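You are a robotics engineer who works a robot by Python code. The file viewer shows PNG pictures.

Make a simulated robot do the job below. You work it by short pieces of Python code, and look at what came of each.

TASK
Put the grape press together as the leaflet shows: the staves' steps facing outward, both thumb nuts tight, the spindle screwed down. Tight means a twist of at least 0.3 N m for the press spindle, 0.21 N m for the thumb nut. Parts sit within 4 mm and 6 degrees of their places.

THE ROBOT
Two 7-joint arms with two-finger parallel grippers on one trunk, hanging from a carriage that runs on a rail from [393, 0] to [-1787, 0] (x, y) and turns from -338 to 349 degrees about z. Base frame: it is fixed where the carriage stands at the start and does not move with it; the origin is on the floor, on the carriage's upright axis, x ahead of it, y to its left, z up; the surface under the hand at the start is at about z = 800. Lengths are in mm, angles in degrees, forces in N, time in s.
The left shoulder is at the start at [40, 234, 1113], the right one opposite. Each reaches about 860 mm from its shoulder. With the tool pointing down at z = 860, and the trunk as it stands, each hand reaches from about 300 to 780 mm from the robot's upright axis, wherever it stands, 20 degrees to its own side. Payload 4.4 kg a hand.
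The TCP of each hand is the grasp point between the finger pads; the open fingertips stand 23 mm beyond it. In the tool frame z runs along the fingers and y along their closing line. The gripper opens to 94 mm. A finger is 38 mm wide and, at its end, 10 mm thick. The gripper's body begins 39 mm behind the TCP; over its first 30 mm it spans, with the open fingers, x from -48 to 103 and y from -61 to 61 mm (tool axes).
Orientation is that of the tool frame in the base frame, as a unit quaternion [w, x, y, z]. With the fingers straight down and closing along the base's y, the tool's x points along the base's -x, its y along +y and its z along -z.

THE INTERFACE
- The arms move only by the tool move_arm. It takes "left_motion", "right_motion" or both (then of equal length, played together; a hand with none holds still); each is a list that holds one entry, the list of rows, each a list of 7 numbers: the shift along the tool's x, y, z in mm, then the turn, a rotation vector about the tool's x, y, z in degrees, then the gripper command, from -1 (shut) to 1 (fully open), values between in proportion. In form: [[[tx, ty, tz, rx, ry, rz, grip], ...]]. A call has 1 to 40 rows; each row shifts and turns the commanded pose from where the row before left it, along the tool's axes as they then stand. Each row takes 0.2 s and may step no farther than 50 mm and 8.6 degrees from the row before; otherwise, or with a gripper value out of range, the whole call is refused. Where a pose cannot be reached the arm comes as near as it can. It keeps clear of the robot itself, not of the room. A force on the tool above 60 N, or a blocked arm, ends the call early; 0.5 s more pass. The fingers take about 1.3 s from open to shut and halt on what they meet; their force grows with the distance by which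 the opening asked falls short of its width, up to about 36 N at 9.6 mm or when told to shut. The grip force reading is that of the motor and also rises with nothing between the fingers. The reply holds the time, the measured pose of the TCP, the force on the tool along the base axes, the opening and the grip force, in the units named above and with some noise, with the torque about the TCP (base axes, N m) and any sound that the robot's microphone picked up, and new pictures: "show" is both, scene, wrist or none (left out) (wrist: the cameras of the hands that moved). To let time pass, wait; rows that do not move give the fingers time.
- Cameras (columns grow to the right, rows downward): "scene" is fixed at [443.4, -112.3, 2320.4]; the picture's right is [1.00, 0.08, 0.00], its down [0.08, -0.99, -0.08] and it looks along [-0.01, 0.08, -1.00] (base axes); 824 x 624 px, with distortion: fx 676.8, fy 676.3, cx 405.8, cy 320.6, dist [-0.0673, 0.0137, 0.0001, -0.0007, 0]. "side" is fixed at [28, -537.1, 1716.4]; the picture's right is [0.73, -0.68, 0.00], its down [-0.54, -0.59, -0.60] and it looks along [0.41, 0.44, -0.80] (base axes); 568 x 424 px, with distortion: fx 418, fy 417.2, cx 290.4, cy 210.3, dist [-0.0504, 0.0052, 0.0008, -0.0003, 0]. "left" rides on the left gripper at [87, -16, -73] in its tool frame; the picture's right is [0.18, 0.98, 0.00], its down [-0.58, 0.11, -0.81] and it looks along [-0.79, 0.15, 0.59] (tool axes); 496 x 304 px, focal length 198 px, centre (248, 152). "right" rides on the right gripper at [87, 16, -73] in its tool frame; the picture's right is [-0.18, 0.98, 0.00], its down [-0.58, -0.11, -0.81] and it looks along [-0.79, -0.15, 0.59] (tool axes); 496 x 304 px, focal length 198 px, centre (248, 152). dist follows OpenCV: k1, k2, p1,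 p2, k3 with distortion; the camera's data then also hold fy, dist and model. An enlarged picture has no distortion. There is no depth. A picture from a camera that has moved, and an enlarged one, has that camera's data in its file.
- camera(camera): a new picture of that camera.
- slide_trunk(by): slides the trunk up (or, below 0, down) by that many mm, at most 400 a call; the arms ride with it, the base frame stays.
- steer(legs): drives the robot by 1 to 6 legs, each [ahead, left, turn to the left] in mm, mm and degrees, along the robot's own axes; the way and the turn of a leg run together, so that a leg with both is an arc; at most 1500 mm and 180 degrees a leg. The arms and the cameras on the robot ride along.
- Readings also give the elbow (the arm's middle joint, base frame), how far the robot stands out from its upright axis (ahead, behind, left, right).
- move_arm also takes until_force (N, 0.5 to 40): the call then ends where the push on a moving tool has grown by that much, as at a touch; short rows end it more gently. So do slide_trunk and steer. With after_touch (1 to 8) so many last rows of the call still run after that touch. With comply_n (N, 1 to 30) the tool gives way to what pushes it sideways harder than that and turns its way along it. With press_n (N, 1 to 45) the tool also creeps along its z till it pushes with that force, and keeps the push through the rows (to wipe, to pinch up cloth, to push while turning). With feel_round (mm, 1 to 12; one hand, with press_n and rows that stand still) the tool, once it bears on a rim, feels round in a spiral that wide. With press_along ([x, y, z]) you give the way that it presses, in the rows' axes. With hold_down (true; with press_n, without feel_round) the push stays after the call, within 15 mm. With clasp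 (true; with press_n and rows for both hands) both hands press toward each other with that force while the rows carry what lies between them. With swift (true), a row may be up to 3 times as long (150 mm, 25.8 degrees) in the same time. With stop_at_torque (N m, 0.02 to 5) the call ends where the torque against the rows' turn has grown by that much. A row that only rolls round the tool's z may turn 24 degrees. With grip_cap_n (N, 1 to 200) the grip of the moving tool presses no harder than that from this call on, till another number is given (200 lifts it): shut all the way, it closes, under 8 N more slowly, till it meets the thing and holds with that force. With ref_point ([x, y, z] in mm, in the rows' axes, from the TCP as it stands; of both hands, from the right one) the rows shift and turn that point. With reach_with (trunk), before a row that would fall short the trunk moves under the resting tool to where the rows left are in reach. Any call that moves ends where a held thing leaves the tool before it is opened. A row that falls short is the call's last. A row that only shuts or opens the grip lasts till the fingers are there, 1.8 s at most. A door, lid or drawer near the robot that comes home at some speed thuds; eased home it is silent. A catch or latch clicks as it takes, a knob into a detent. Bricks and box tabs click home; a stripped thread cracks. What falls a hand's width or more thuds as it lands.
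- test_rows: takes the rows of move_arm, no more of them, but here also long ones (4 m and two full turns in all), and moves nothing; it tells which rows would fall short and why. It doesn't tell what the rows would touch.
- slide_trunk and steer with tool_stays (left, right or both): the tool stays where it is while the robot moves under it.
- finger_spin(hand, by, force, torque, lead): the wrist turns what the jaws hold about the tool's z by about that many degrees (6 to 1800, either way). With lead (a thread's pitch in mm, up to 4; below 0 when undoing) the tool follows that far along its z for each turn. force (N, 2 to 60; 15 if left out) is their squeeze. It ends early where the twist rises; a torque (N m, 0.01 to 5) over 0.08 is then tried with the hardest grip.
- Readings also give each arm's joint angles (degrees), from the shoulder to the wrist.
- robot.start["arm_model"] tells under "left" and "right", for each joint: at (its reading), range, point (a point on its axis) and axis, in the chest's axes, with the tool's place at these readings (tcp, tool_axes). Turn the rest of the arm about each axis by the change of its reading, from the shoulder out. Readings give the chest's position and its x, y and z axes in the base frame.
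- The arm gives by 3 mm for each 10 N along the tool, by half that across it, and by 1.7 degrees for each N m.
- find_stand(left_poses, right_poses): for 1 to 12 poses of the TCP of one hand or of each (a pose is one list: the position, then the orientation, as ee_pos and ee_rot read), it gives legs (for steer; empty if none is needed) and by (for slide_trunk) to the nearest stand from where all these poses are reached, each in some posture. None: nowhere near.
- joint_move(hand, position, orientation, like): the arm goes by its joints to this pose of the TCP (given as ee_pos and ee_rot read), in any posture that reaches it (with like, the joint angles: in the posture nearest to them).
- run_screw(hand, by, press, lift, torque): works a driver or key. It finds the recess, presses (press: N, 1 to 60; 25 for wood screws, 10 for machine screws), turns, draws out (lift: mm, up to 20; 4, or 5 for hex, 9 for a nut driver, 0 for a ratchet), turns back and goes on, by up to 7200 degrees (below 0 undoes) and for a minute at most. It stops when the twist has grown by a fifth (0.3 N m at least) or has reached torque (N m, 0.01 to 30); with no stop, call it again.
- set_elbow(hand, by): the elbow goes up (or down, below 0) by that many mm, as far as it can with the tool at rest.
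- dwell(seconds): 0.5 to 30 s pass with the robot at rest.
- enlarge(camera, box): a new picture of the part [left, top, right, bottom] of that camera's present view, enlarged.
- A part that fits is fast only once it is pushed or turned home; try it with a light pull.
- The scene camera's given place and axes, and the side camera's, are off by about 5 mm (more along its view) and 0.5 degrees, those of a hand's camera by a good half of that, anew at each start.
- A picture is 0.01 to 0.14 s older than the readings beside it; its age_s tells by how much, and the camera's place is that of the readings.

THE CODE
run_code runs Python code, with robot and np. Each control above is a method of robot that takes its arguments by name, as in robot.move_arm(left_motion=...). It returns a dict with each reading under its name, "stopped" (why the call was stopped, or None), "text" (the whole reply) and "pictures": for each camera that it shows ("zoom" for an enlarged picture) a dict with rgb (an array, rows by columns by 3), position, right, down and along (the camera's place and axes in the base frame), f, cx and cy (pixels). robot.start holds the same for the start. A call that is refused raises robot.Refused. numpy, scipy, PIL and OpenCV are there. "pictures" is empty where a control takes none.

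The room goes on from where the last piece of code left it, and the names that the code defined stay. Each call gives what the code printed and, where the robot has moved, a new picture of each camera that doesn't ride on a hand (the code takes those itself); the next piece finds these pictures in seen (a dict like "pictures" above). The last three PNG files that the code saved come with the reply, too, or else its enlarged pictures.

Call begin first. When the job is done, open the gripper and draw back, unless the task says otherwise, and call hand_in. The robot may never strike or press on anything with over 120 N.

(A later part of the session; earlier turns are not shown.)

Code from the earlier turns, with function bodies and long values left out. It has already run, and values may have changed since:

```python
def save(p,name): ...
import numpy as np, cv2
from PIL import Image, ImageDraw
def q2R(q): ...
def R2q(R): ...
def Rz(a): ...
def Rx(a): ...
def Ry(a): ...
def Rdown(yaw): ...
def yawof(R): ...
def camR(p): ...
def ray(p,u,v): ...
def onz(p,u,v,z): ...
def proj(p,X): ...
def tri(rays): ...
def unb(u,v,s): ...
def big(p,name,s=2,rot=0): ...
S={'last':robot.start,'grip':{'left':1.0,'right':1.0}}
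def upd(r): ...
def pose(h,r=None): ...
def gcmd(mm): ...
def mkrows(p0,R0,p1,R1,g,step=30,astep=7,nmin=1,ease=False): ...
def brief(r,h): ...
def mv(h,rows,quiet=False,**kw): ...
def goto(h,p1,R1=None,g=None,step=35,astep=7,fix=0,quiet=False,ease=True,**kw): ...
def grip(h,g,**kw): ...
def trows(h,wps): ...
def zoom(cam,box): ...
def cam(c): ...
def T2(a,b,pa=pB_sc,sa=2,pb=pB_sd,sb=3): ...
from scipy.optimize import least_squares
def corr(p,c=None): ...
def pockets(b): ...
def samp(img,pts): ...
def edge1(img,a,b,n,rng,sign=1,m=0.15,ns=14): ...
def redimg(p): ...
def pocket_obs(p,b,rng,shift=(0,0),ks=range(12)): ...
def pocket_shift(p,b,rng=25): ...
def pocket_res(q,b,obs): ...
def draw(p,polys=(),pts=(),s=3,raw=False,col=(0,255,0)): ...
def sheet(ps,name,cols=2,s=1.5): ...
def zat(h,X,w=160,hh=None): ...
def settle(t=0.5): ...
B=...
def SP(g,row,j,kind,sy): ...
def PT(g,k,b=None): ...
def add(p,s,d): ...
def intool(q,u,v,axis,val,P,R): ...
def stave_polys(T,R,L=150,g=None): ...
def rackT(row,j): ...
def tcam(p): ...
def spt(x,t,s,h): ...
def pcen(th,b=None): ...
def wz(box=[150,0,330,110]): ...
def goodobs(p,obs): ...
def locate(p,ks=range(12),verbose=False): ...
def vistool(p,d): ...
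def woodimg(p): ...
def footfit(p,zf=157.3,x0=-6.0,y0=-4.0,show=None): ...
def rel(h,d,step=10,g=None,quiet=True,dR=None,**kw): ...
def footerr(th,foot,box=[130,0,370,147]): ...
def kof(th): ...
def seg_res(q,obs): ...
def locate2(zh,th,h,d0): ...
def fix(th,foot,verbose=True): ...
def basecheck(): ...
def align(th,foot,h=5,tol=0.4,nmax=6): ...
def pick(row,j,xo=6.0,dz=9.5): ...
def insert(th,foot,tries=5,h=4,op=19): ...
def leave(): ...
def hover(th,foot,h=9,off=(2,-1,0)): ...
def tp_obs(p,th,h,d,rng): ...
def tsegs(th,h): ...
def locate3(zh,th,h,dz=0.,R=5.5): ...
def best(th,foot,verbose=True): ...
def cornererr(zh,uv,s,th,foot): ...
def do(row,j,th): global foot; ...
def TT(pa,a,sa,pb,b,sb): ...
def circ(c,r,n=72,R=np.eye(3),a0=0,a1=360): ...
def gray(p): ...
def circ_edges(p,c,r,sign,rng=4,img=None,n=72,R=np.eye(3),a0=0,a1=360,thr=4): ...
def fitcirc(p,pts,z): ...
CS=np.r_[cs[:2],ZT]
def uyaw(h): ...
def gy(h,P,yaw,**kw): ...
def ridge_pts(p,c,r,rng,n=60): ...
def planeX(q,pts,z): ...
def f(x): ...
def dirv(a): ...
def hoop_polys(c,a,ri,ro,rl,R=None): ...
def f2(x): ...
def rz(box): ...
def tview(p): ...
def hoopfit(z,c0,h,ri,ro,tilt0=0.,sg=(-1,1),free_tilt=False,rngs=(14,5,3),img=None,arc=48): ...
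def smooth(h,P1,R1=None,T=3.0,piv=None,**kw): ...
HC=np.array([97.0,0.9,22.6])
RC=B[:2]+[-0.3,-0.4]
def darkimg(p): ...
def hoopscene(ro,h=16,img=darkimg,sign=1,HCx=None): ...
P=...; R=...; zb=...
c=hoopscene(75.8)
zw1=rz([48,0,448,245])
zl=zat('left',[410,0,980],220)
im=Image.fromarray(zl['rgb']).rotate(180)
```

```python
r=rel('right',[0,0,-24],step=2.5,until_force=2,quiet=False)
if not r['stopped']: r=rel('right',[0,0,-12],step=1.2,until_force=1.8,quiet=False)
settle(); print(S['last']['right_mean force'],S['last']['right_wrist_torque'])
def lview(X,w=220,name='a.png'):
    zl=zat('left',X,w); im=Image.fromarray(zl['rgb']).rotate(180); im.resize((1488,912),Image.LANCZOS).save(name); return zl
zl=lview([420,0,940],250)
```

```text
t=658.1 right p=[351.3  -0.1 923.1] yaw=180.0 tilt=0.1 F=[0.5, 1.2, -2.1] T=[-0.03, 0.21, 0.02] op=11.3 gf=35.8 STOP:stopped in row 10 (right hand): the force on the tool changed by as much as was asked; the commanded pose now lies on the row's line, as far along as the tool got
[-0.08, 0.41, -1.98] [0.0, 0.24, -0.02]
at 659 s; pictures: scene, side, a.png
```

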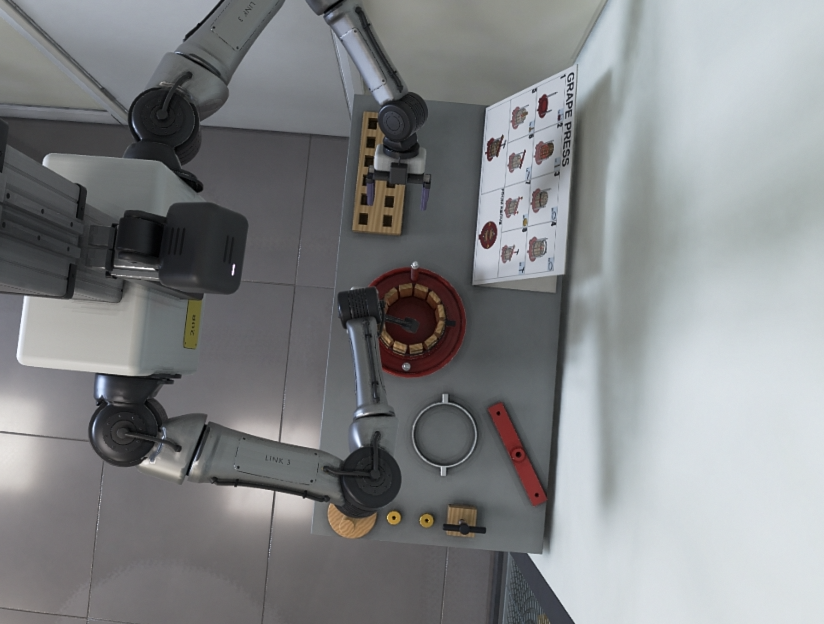

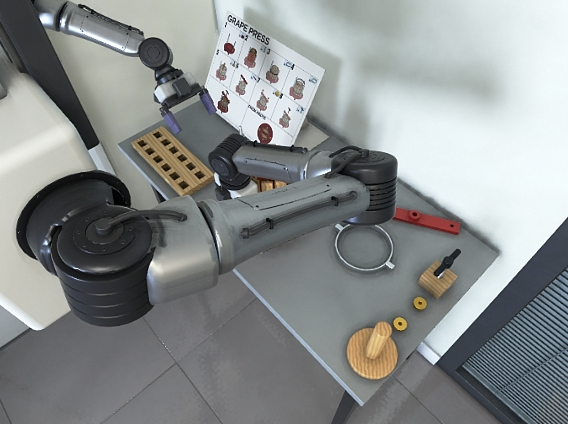

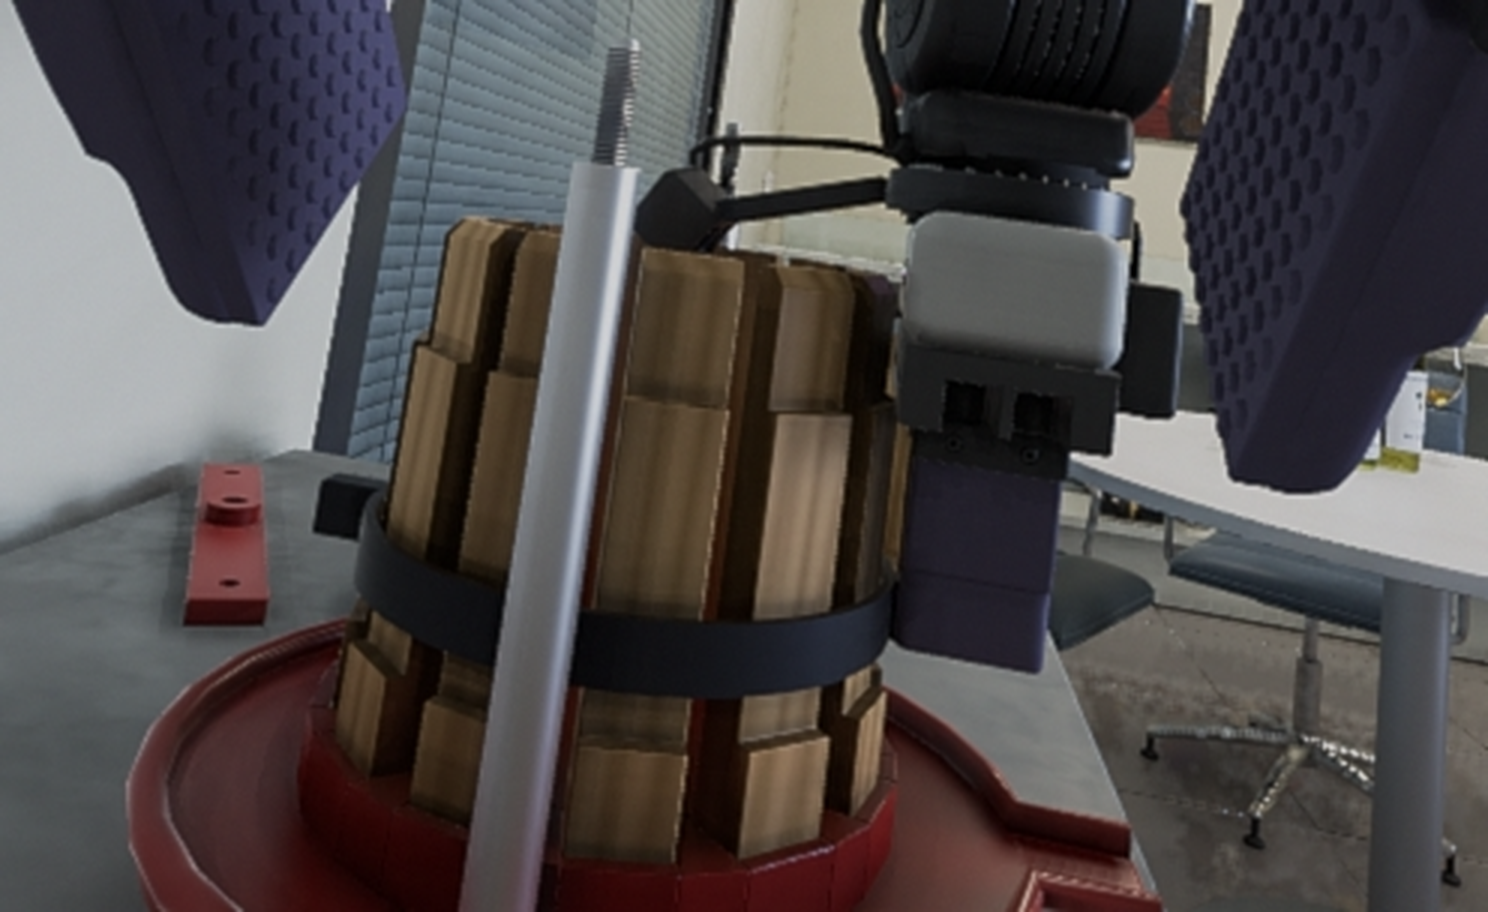

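```python
r=rel('right',[0,0,-14],step=1.2,until_force=2.5,quiet=False)
settle(); print(S['last']['right_mean force'],S['last']['right_wrist_torque'])
zl=lview([420,0,940],250)
```

```text
t=659.5 right p=[351.9  -0.2 922.3] yaw=180.0 tilt=0.1 F=[-0.4, 0.7, -2.3] T=[-0.01, 0.22, -0.02] op=11.3 gf=36.1 STOP:stopped in row 2 (right hand): the force on the tool changed by as much as was asked; the commanded pose now lies on the row's line, as far along as the tool got
[0.01, 0.03, -2.32] [0.0, 0.2, 0.04]
at 660 s; pictures: scene, side, a.png
```

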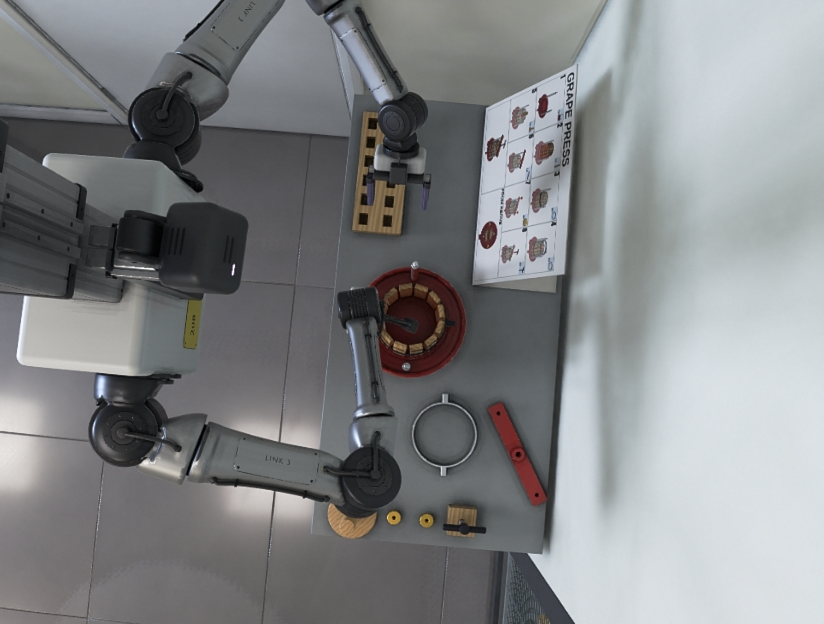

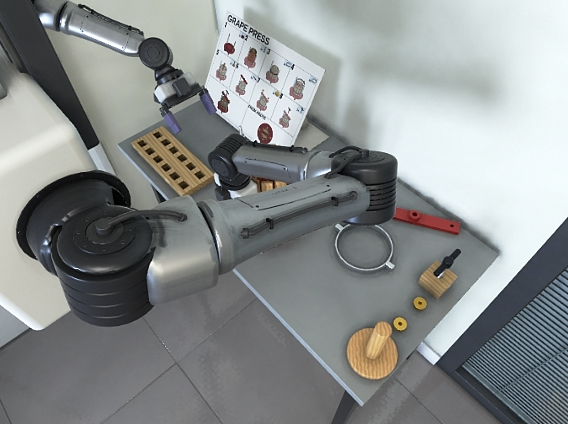

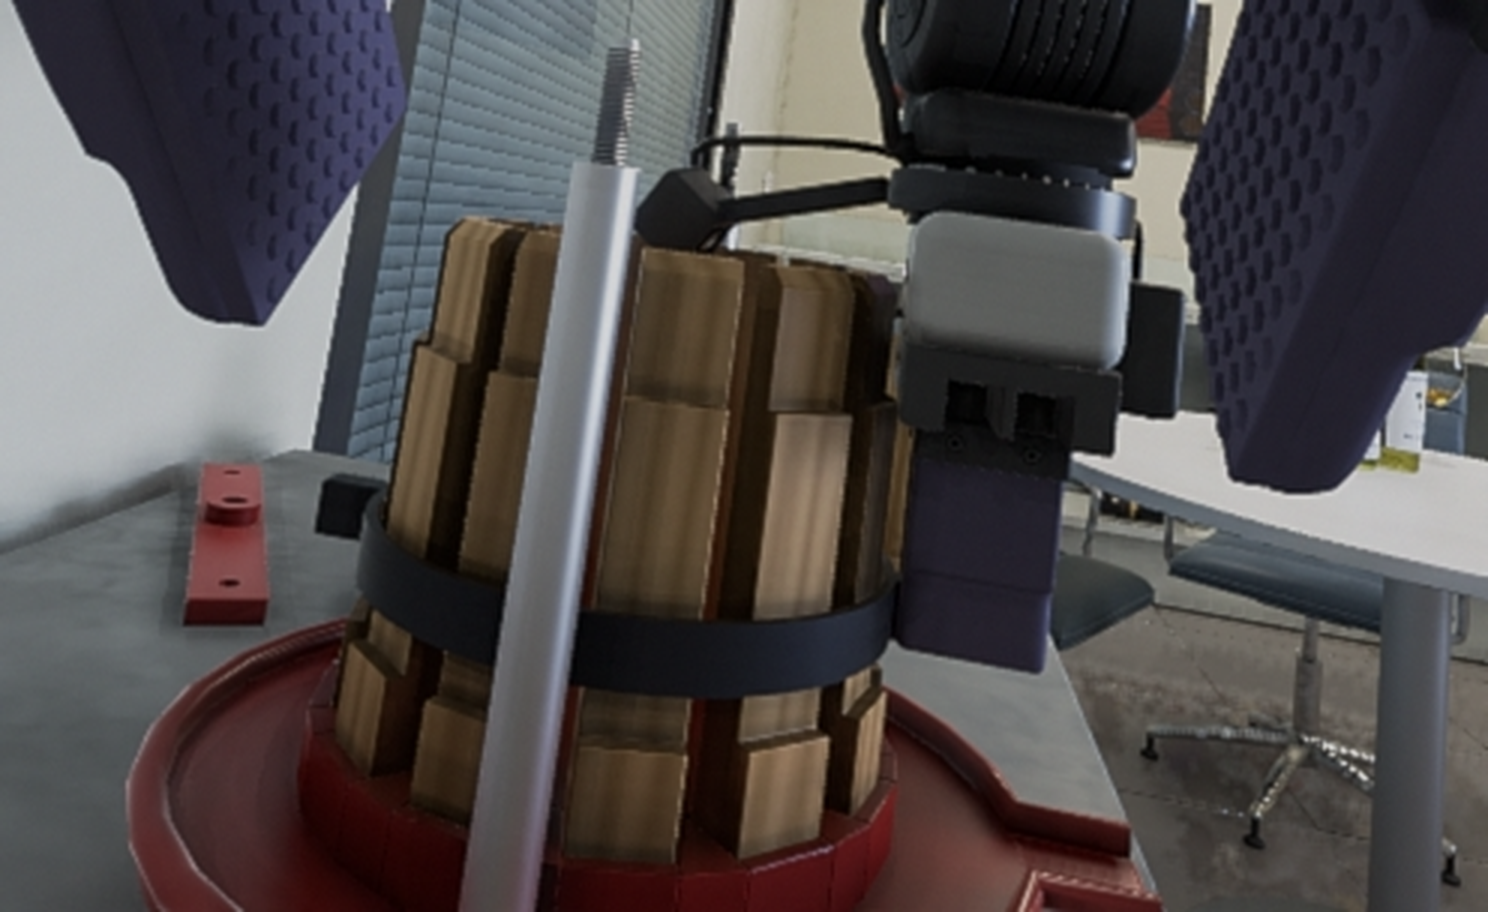

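```python
r=grip('right',gcmd(20)); settle(1); print(S['last']['text'].split('\n')[-3:])
zl=lview([420,0,940],250)
```

```text
t=660.8 right p=[352.7   0.2 922.8] yaw=180.0 tilt=0.1 F=[-0.6, -0.1, 0.2] T=[0.03, 0.02, -0.04] op=20.7 gf=0.1
['stands out: [469.0, 94.0, 647.0, 367.0]', 'chest position: [0.4, 0.6, 1312.6]', 'chest axes: [[1.0, 0.0, 0.0], [0.0, 1.0, 0.0], [0.0, 0.0, 1.0]]']
at 662 s; pictures: scene, side, a.png
```

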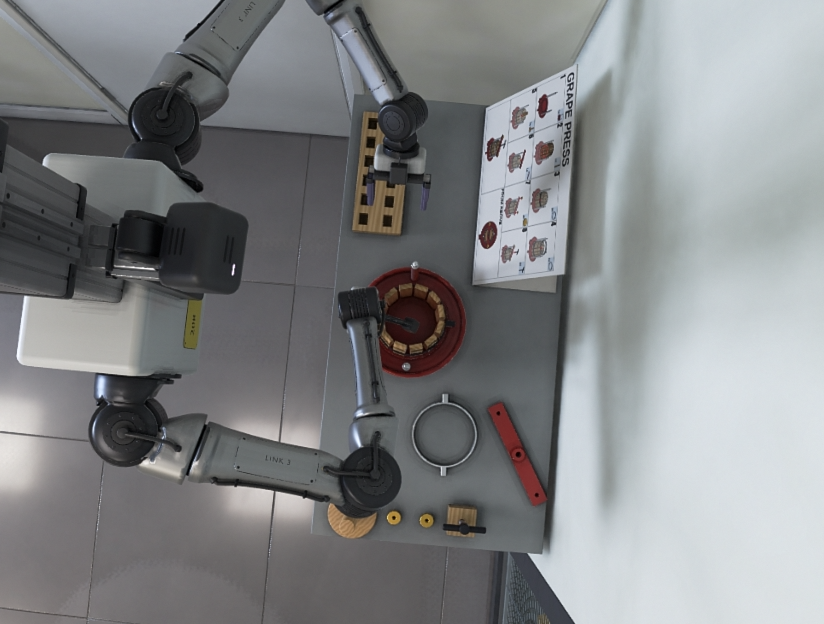

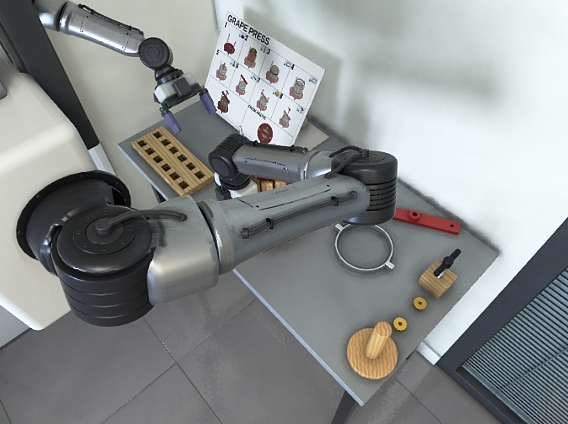

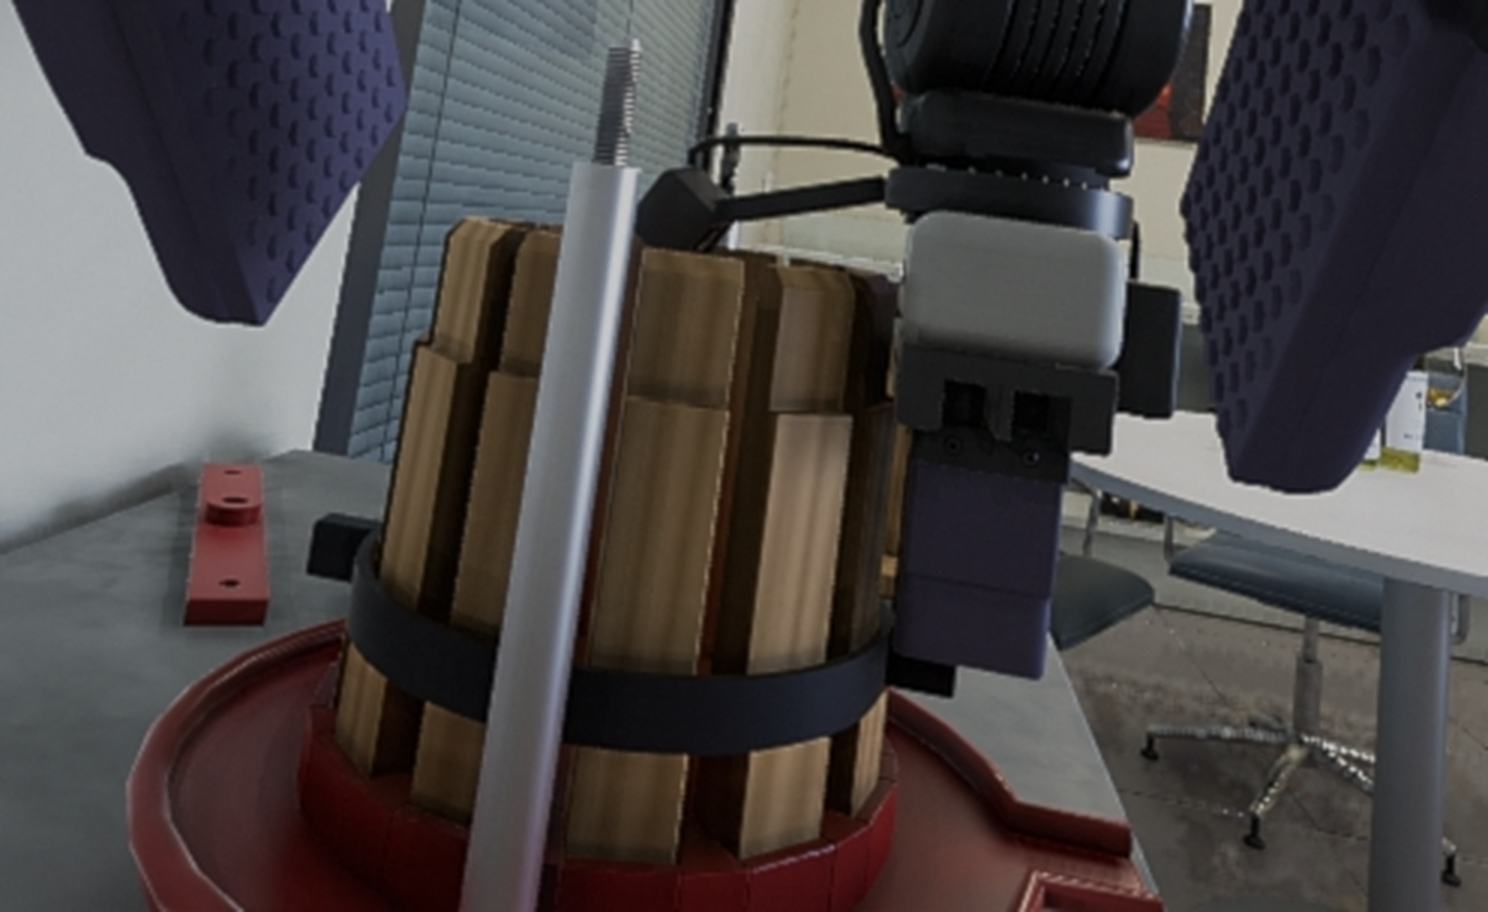

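```python
rel('right',[-5,0,2],step=3); rel('right',[0,0,165],step=20,quiet=False)
aS=93.3; Pg=np.r_[CS[:2],0]+93.3*dirv(aS)+[0.4,-1,0]
print(trows('right',[([430,-160,1090],140),([Pg[0],Pg[1]-15,1060],aS),([Pg[0],Pg[1],870],aS),([Pg[0],Pg[1],823],aS)]))
gy('right',[430,-170,1095],140,g=gcmd(34)); gy('right',[Pg[0]+5,Pg[1]-15,1060],aS); gy('right',[Pg[0],Pg[1],860],aS,step=20); settle()
z=rz([48,0,448,245]); big(z,'a.png',2.5)
P,R=pose('right')
q=tview(z); c0=R.T@(np.r_[CS[:2],800.4]-P); print(c0)
draw(q,hoop_polys(c0-[0,0,16],0,68.8,71.9,90.4),s=2.5).save('a.png')
zc=zoom('scene',[345,255,475,375]); zc['cam']='scene'; big(zc,'b.png',1.7)
```

```text
t=664.8 right p=[ 345.7   -0.5 1089.4] yaw=180.0 tilt=0.2 F=[1.2, 0.0, 0.3] T=[-0.03, -0.01, 0.02] op=20.7 gf=0.1
every row is in reach
t=666.7 right p=[ 429.3 -170.6 1094.8] yaw=139.9 tilt=0.1 F=[0.6, 0.5, -0.6] T=[-0.03, -0.03, -0.01] op=34.8 gf=0.1
t=669.0 right p=[ 545.2 -162.  1060.1] yaw=93.4 tilt=0.6 F=[0.2, -0.4, 0.5] T=[0.03, -0.01, 0.01] op=34.8 gf=0.0
t=672.0 right p=[ 542.2 -146.7  860.1] yaw=93.2 tilt=0.5 F=[0.4, -0.8, 0.1] T=[-0.02, 0.01, 0.0] op=34.8 gf=0.1
[93.67  2.96 59.11]
at 673 s; pictures: scene, side, a.png, b.png
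```

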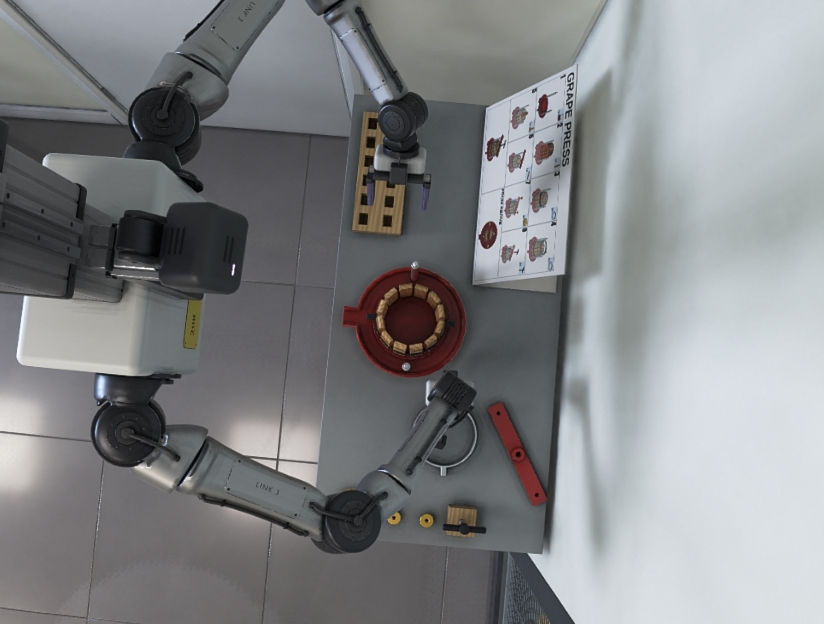

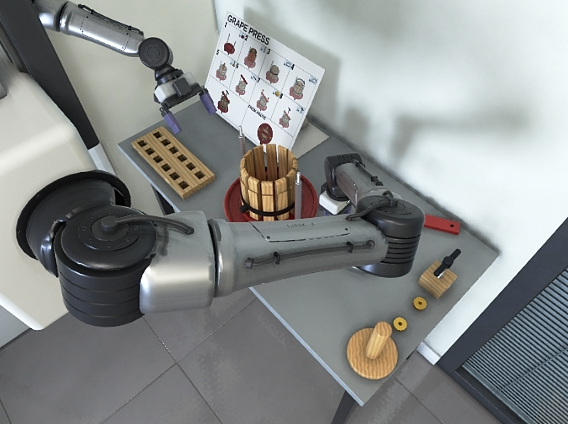

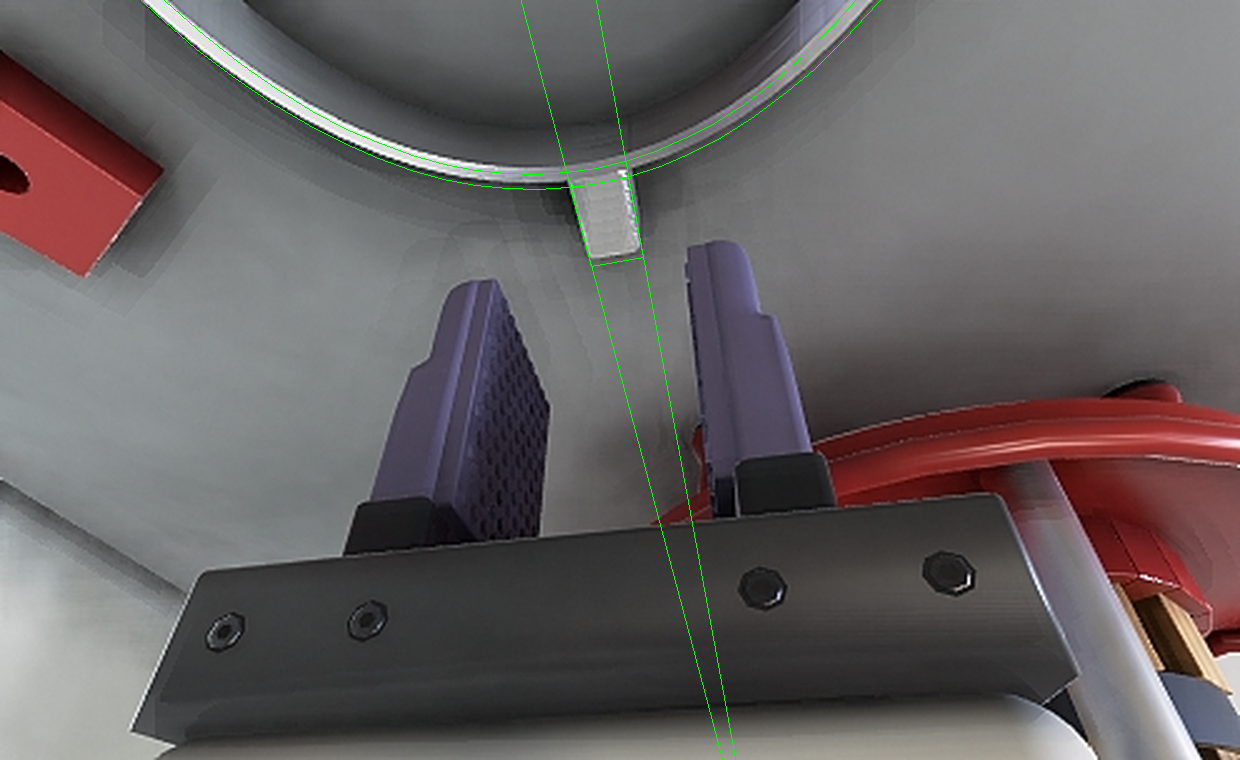

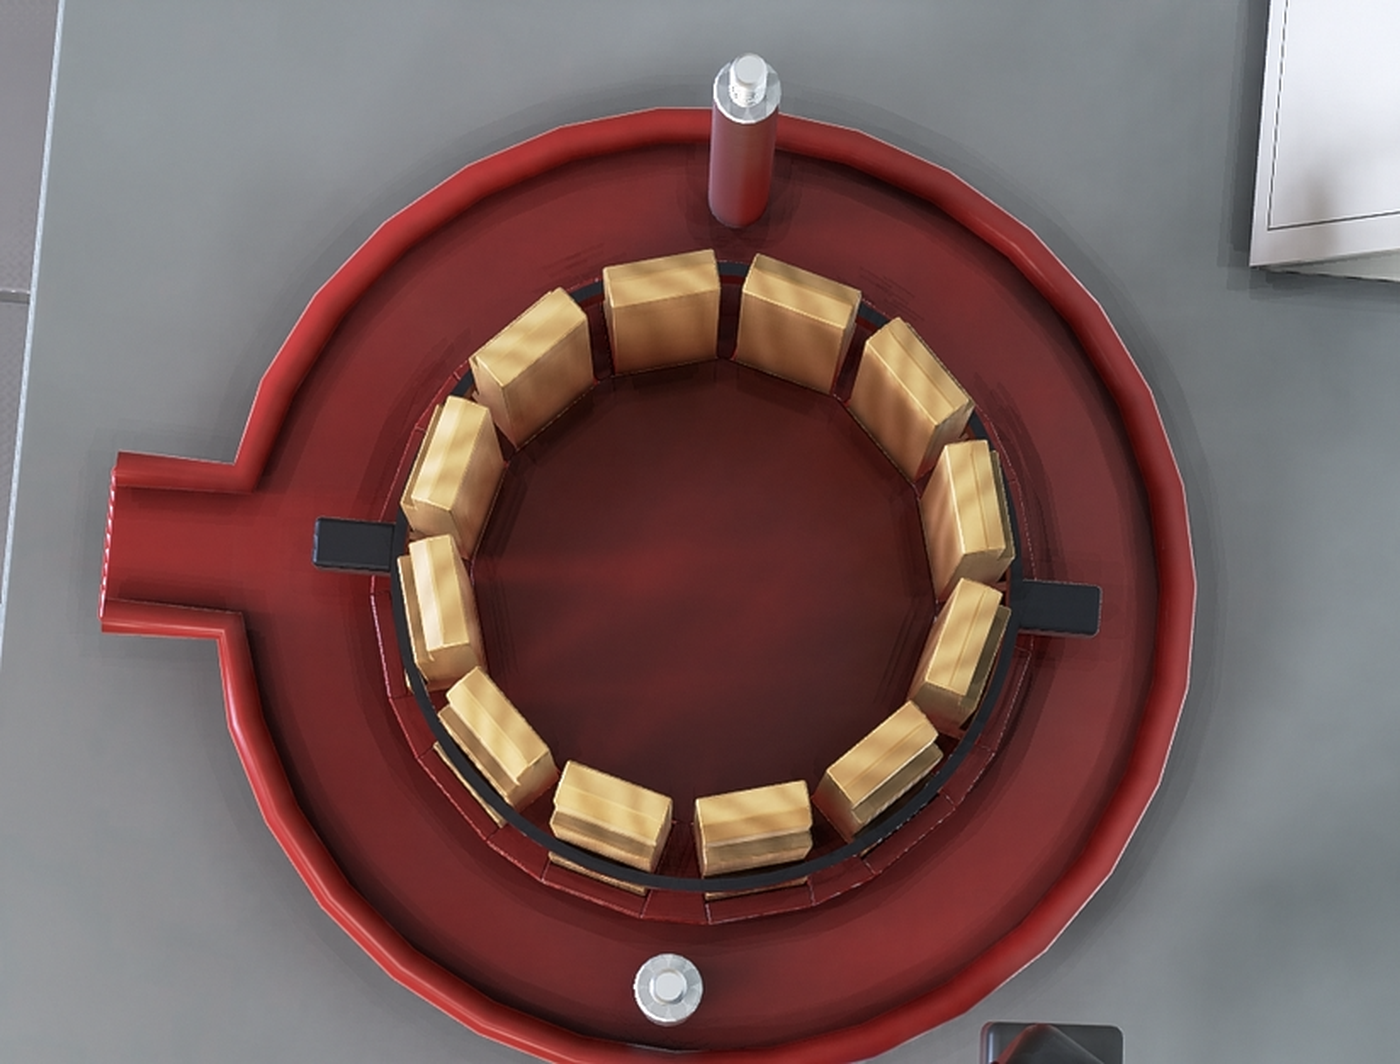

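```python
P,R=pose('right'); Rg=Rdown(aS)
rel('right',R@np.array([2.1,2.1,0])*[1,1,0]+[0,0,-20],step=8,dR=Rg@R.T)
r=rel('right',[0,0,-22],step=2,until_force=3,quiet=False); settle()
if pose('right')[0][2]<827:
    rel('right',[0,0,1.5]); grip('right',-1); settle()
    r=rel('right',[0,0,14],step=3,quiet=False); settle(2); print(S['last']['right_mean force'],S['last']['right_wrist_torque'])
z=rz([48,0,448,245]); q=tview(z)
draw(q,[circ([93,0.8,23-16],68.8),circ([93,0.8,23-16],71.9),circ([93,0.8,23],68.8)],s=2.5).save('a.png')
```

```text
t=676.3 right p=[ 539.9 -148.4  822.2] yaw=93.2 tilt=0.3 F=[-0.5, -0.6, 0.9] T=[-0.01, 0.02, -0.03] op=34.8 gf=0.2 STOP:stopped in row 10 (right hand): the force on the tool changed by as much as was asked; the commanded pose now lies on the row's line, as far along as the tool got
t=678.2 right p=[ 539.  -149.2  823.5] yaw=93.2 tilt=0.3 F=[0.9, -0.4, 0.0] T=[0.01, 0.03, 0.03] op=11.5 gf=36.3
t=680.1 right p=[ 539.8 -147.9  839. ] yaw=93.2 tilt=0.1 F=[-0.1, 0.3, -2.3] T=[0.21, 0.07, -0.02] op=11.4 gf=35.7
[0.13, 0.09, -2.19] [0.16, 0.01, 0.0]
at 682 s; pictures: scene, side, a.png
```

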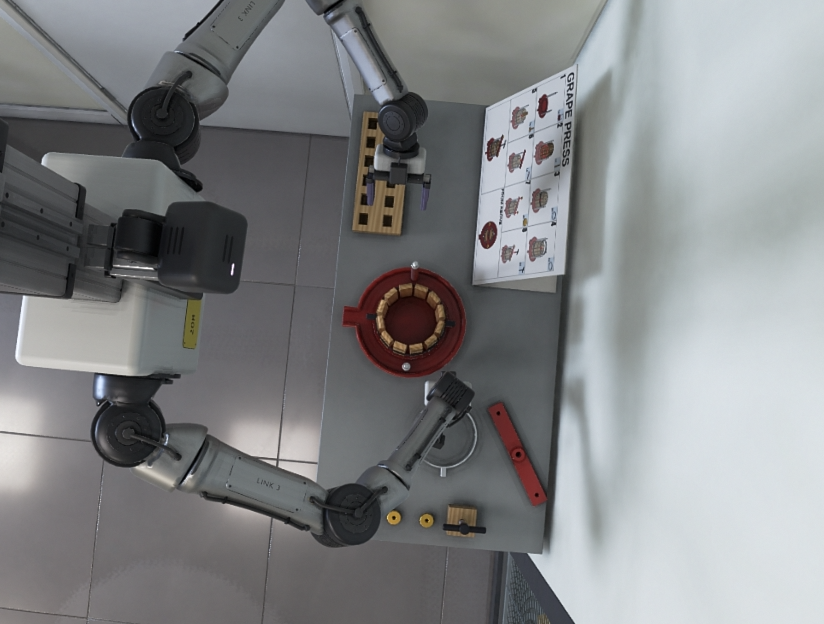

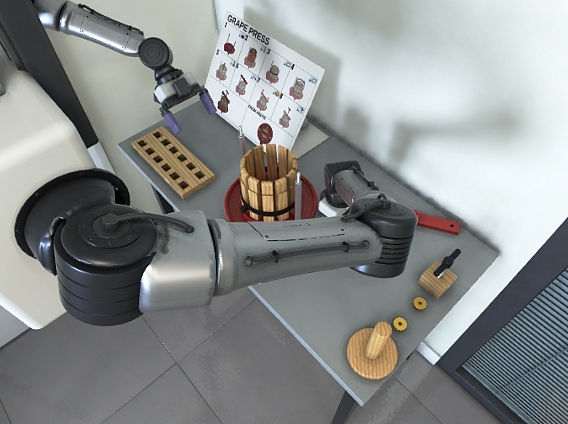

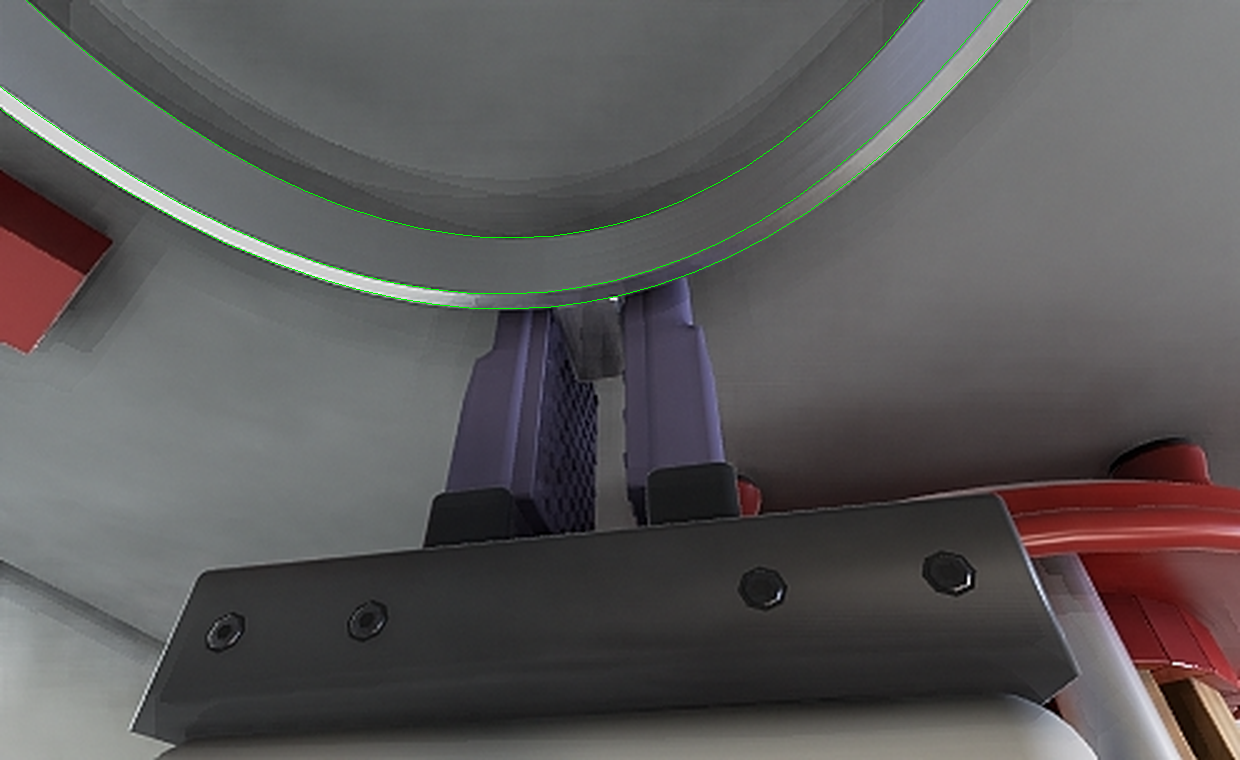

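```python
HC=np.array([93.0,0.8,23.0]); P,R=pose('right'); c=P+R@HC
smooth('right',[c[0]+2,c[1]-10,900],piv=HC,T=2)
smooth('right',[c[0]+2,c[1]-10,1068],piv=HC,T=3)
smooth('right',[B[0]+1.5,B[1]-1.5,1068],180+B[3],piv=HC,T=5)
smooth('right',[B[0]+1.5,B[1]-1.5,1004],180+B[3],piv=HC,T=2); settle()
def blueimg(p): return p['rgb'].astype(float)[...,2]
c=hoopscene(71.9,img=blueimg,sign=-1)
draw(S['zc'],[circ(c,71.9)],s=1.8).save('a.png')
zl=lview([420,0,980],250,'b.png')
```

```text
t=684.3 right p=[ 539.5 -158.1  922.4] yaw=93.2 tilt=0.1 F=[0.1, 0.0, -1.6] T=[0.17, 0.02, 0.04] op=11.4 gf=35.4
t=687.6 right p=[ 542.  -157.1 1091.1] yaw=93.2 tilt=0.0 F=[0.2, 0.8, -3.0] T=[0.2, 0.05, 0.01] op=11.4 gf=36.0
t=692.8 right p=[ 356.6    1.2 1089.6] yaw=179.5 tilt=0.1 F=[-0.1, -0.3, -1.8] T=[-0.05, 0.2, 0.0] op=11.4 gf=36.0
t=695.2 right p=[ 353.8   -0.1 1027.5] yaw=-179.9 tilt=0.2 F=[0.0, -0.3, -2.5] T=[0.02, 0.24, -0.02] op=11.4 gf=36.0
hoop top centre [ 446.16    1.38 1020.31] err [-0.66  0.28] 89 0.09 by reading [ 446.59   -0.71 1020.31]
at 696 s; pictures: scene, side, a.png, b.png
```

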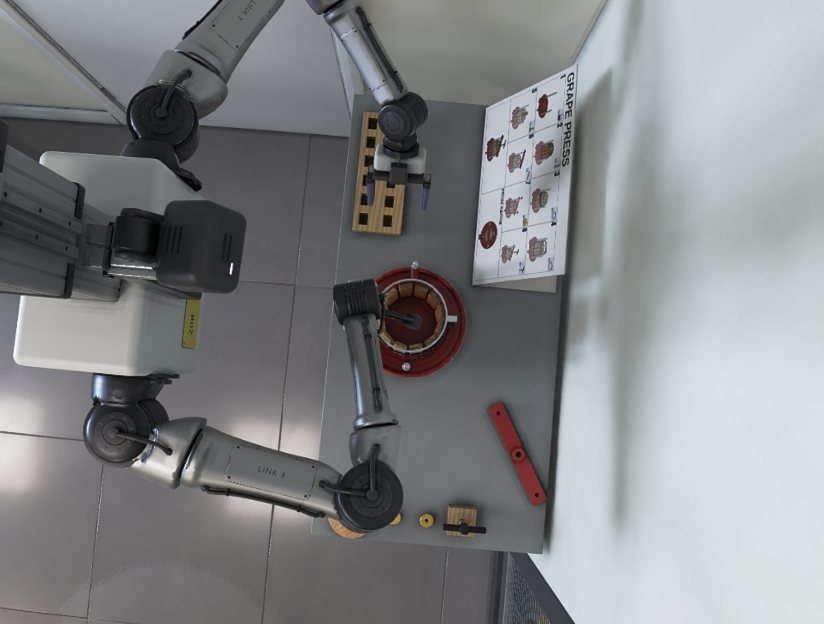

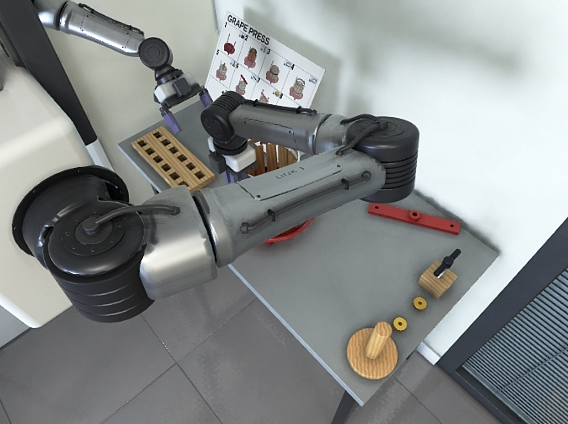

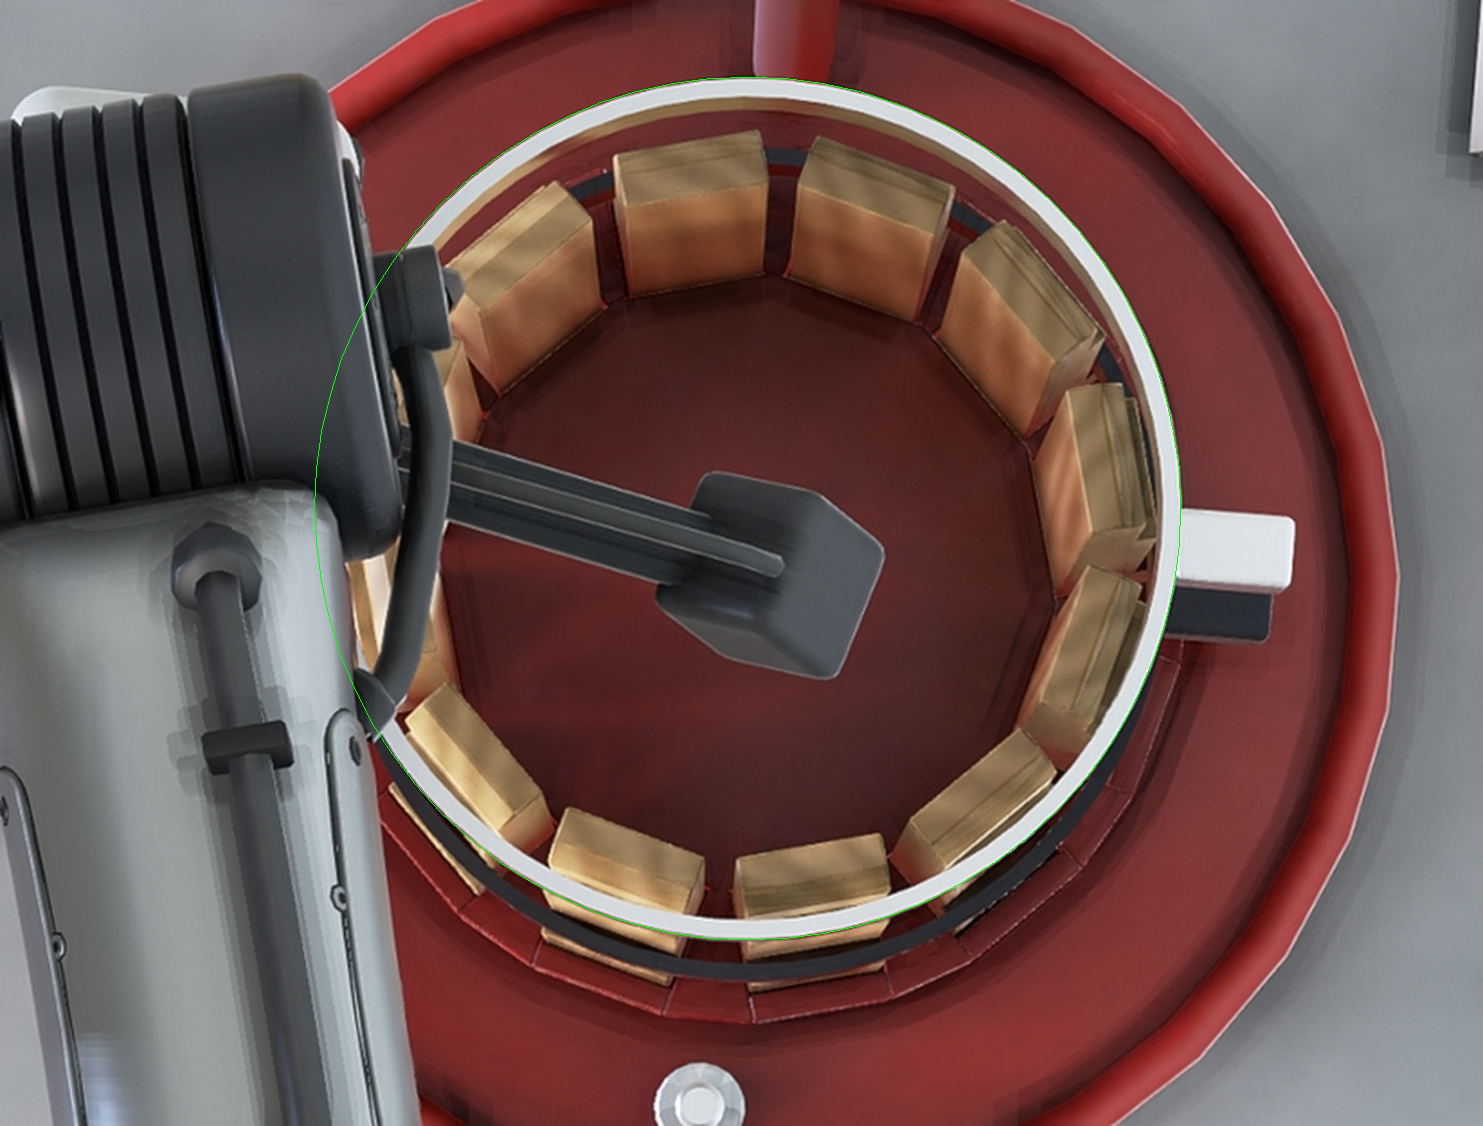

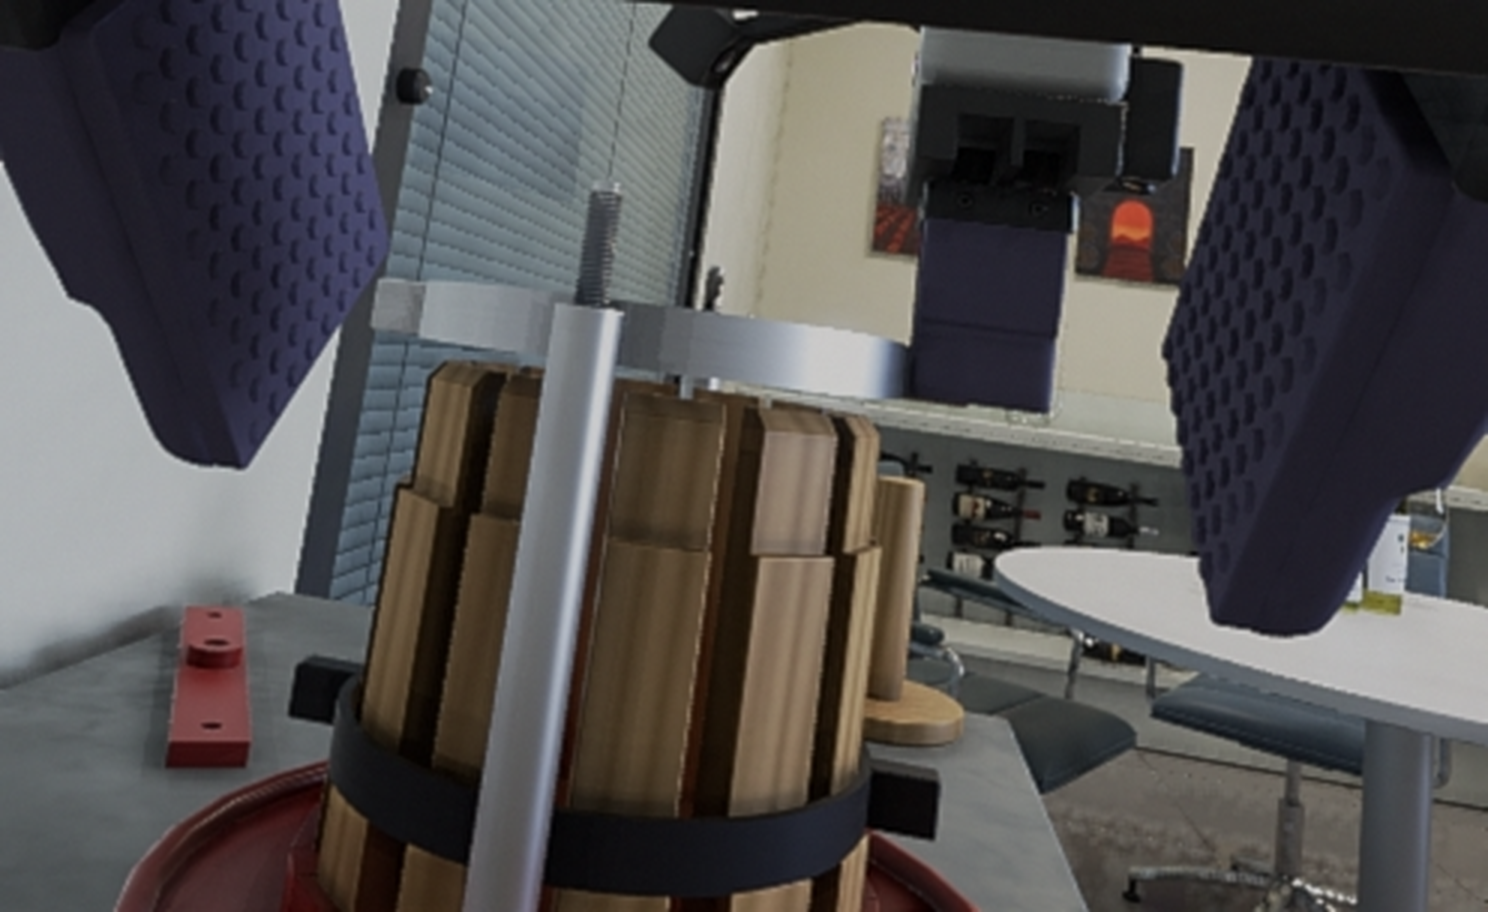

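```python
e=c[:2]-RC; rel('right',np.r_[-0.8*e,0])
r=rel('right',[0,0,-46],step=1.6,until_force=2.5,quiet=False); settle(); print(S['last']['right_mean force'],S['last']['right_wrist_torque'])
P,R=pose('right'); zb=(P+R@HC)[2]; print('hoop bottom',zb)
if zb<966: grip('right',gcmd(20)); settle(); rel('right',[-4,0,0]); rel('right',[0,0,110],step=15,quiet=False); settle()
zl=lview([440,0,950],250,'a.png')
```

```text
t=702.1 right p=[355.7   1.1 986.9] yaw=-179.9 tilt=0.1 F=[-0.6, 0.0, -2.4] T=[0.01, 0.13, -0.01] op=11.4 gf=35.6 STOP:stopped in row 28 (right hand): the force on the tool changed by as much as was asked; the commanded pose now lies on the row's line, as far along as the tool got
[0.19, -0.31, -2.03] [0.01, 0.13, 0.03]
hoop bottom 963.998632002736
t=703.4 right p=[355.8   1.1 986.9] yaw=-179.9 tilt=0.1 F=[-0.3, 1.2, 0.2] T=[-0.05, 0.0, 0.0] op=20.6 gf=0.1
t=706.5 right p=[ 351.7    0.5 1096.2] yaw=-179.9 tilt=0.1 F=[-0.8, -0.4, 0.0] T=[0.01, -0.02, -0.02] op=20.6 gf=0.1
at 707 s; pictures: scene, side, a.png
```

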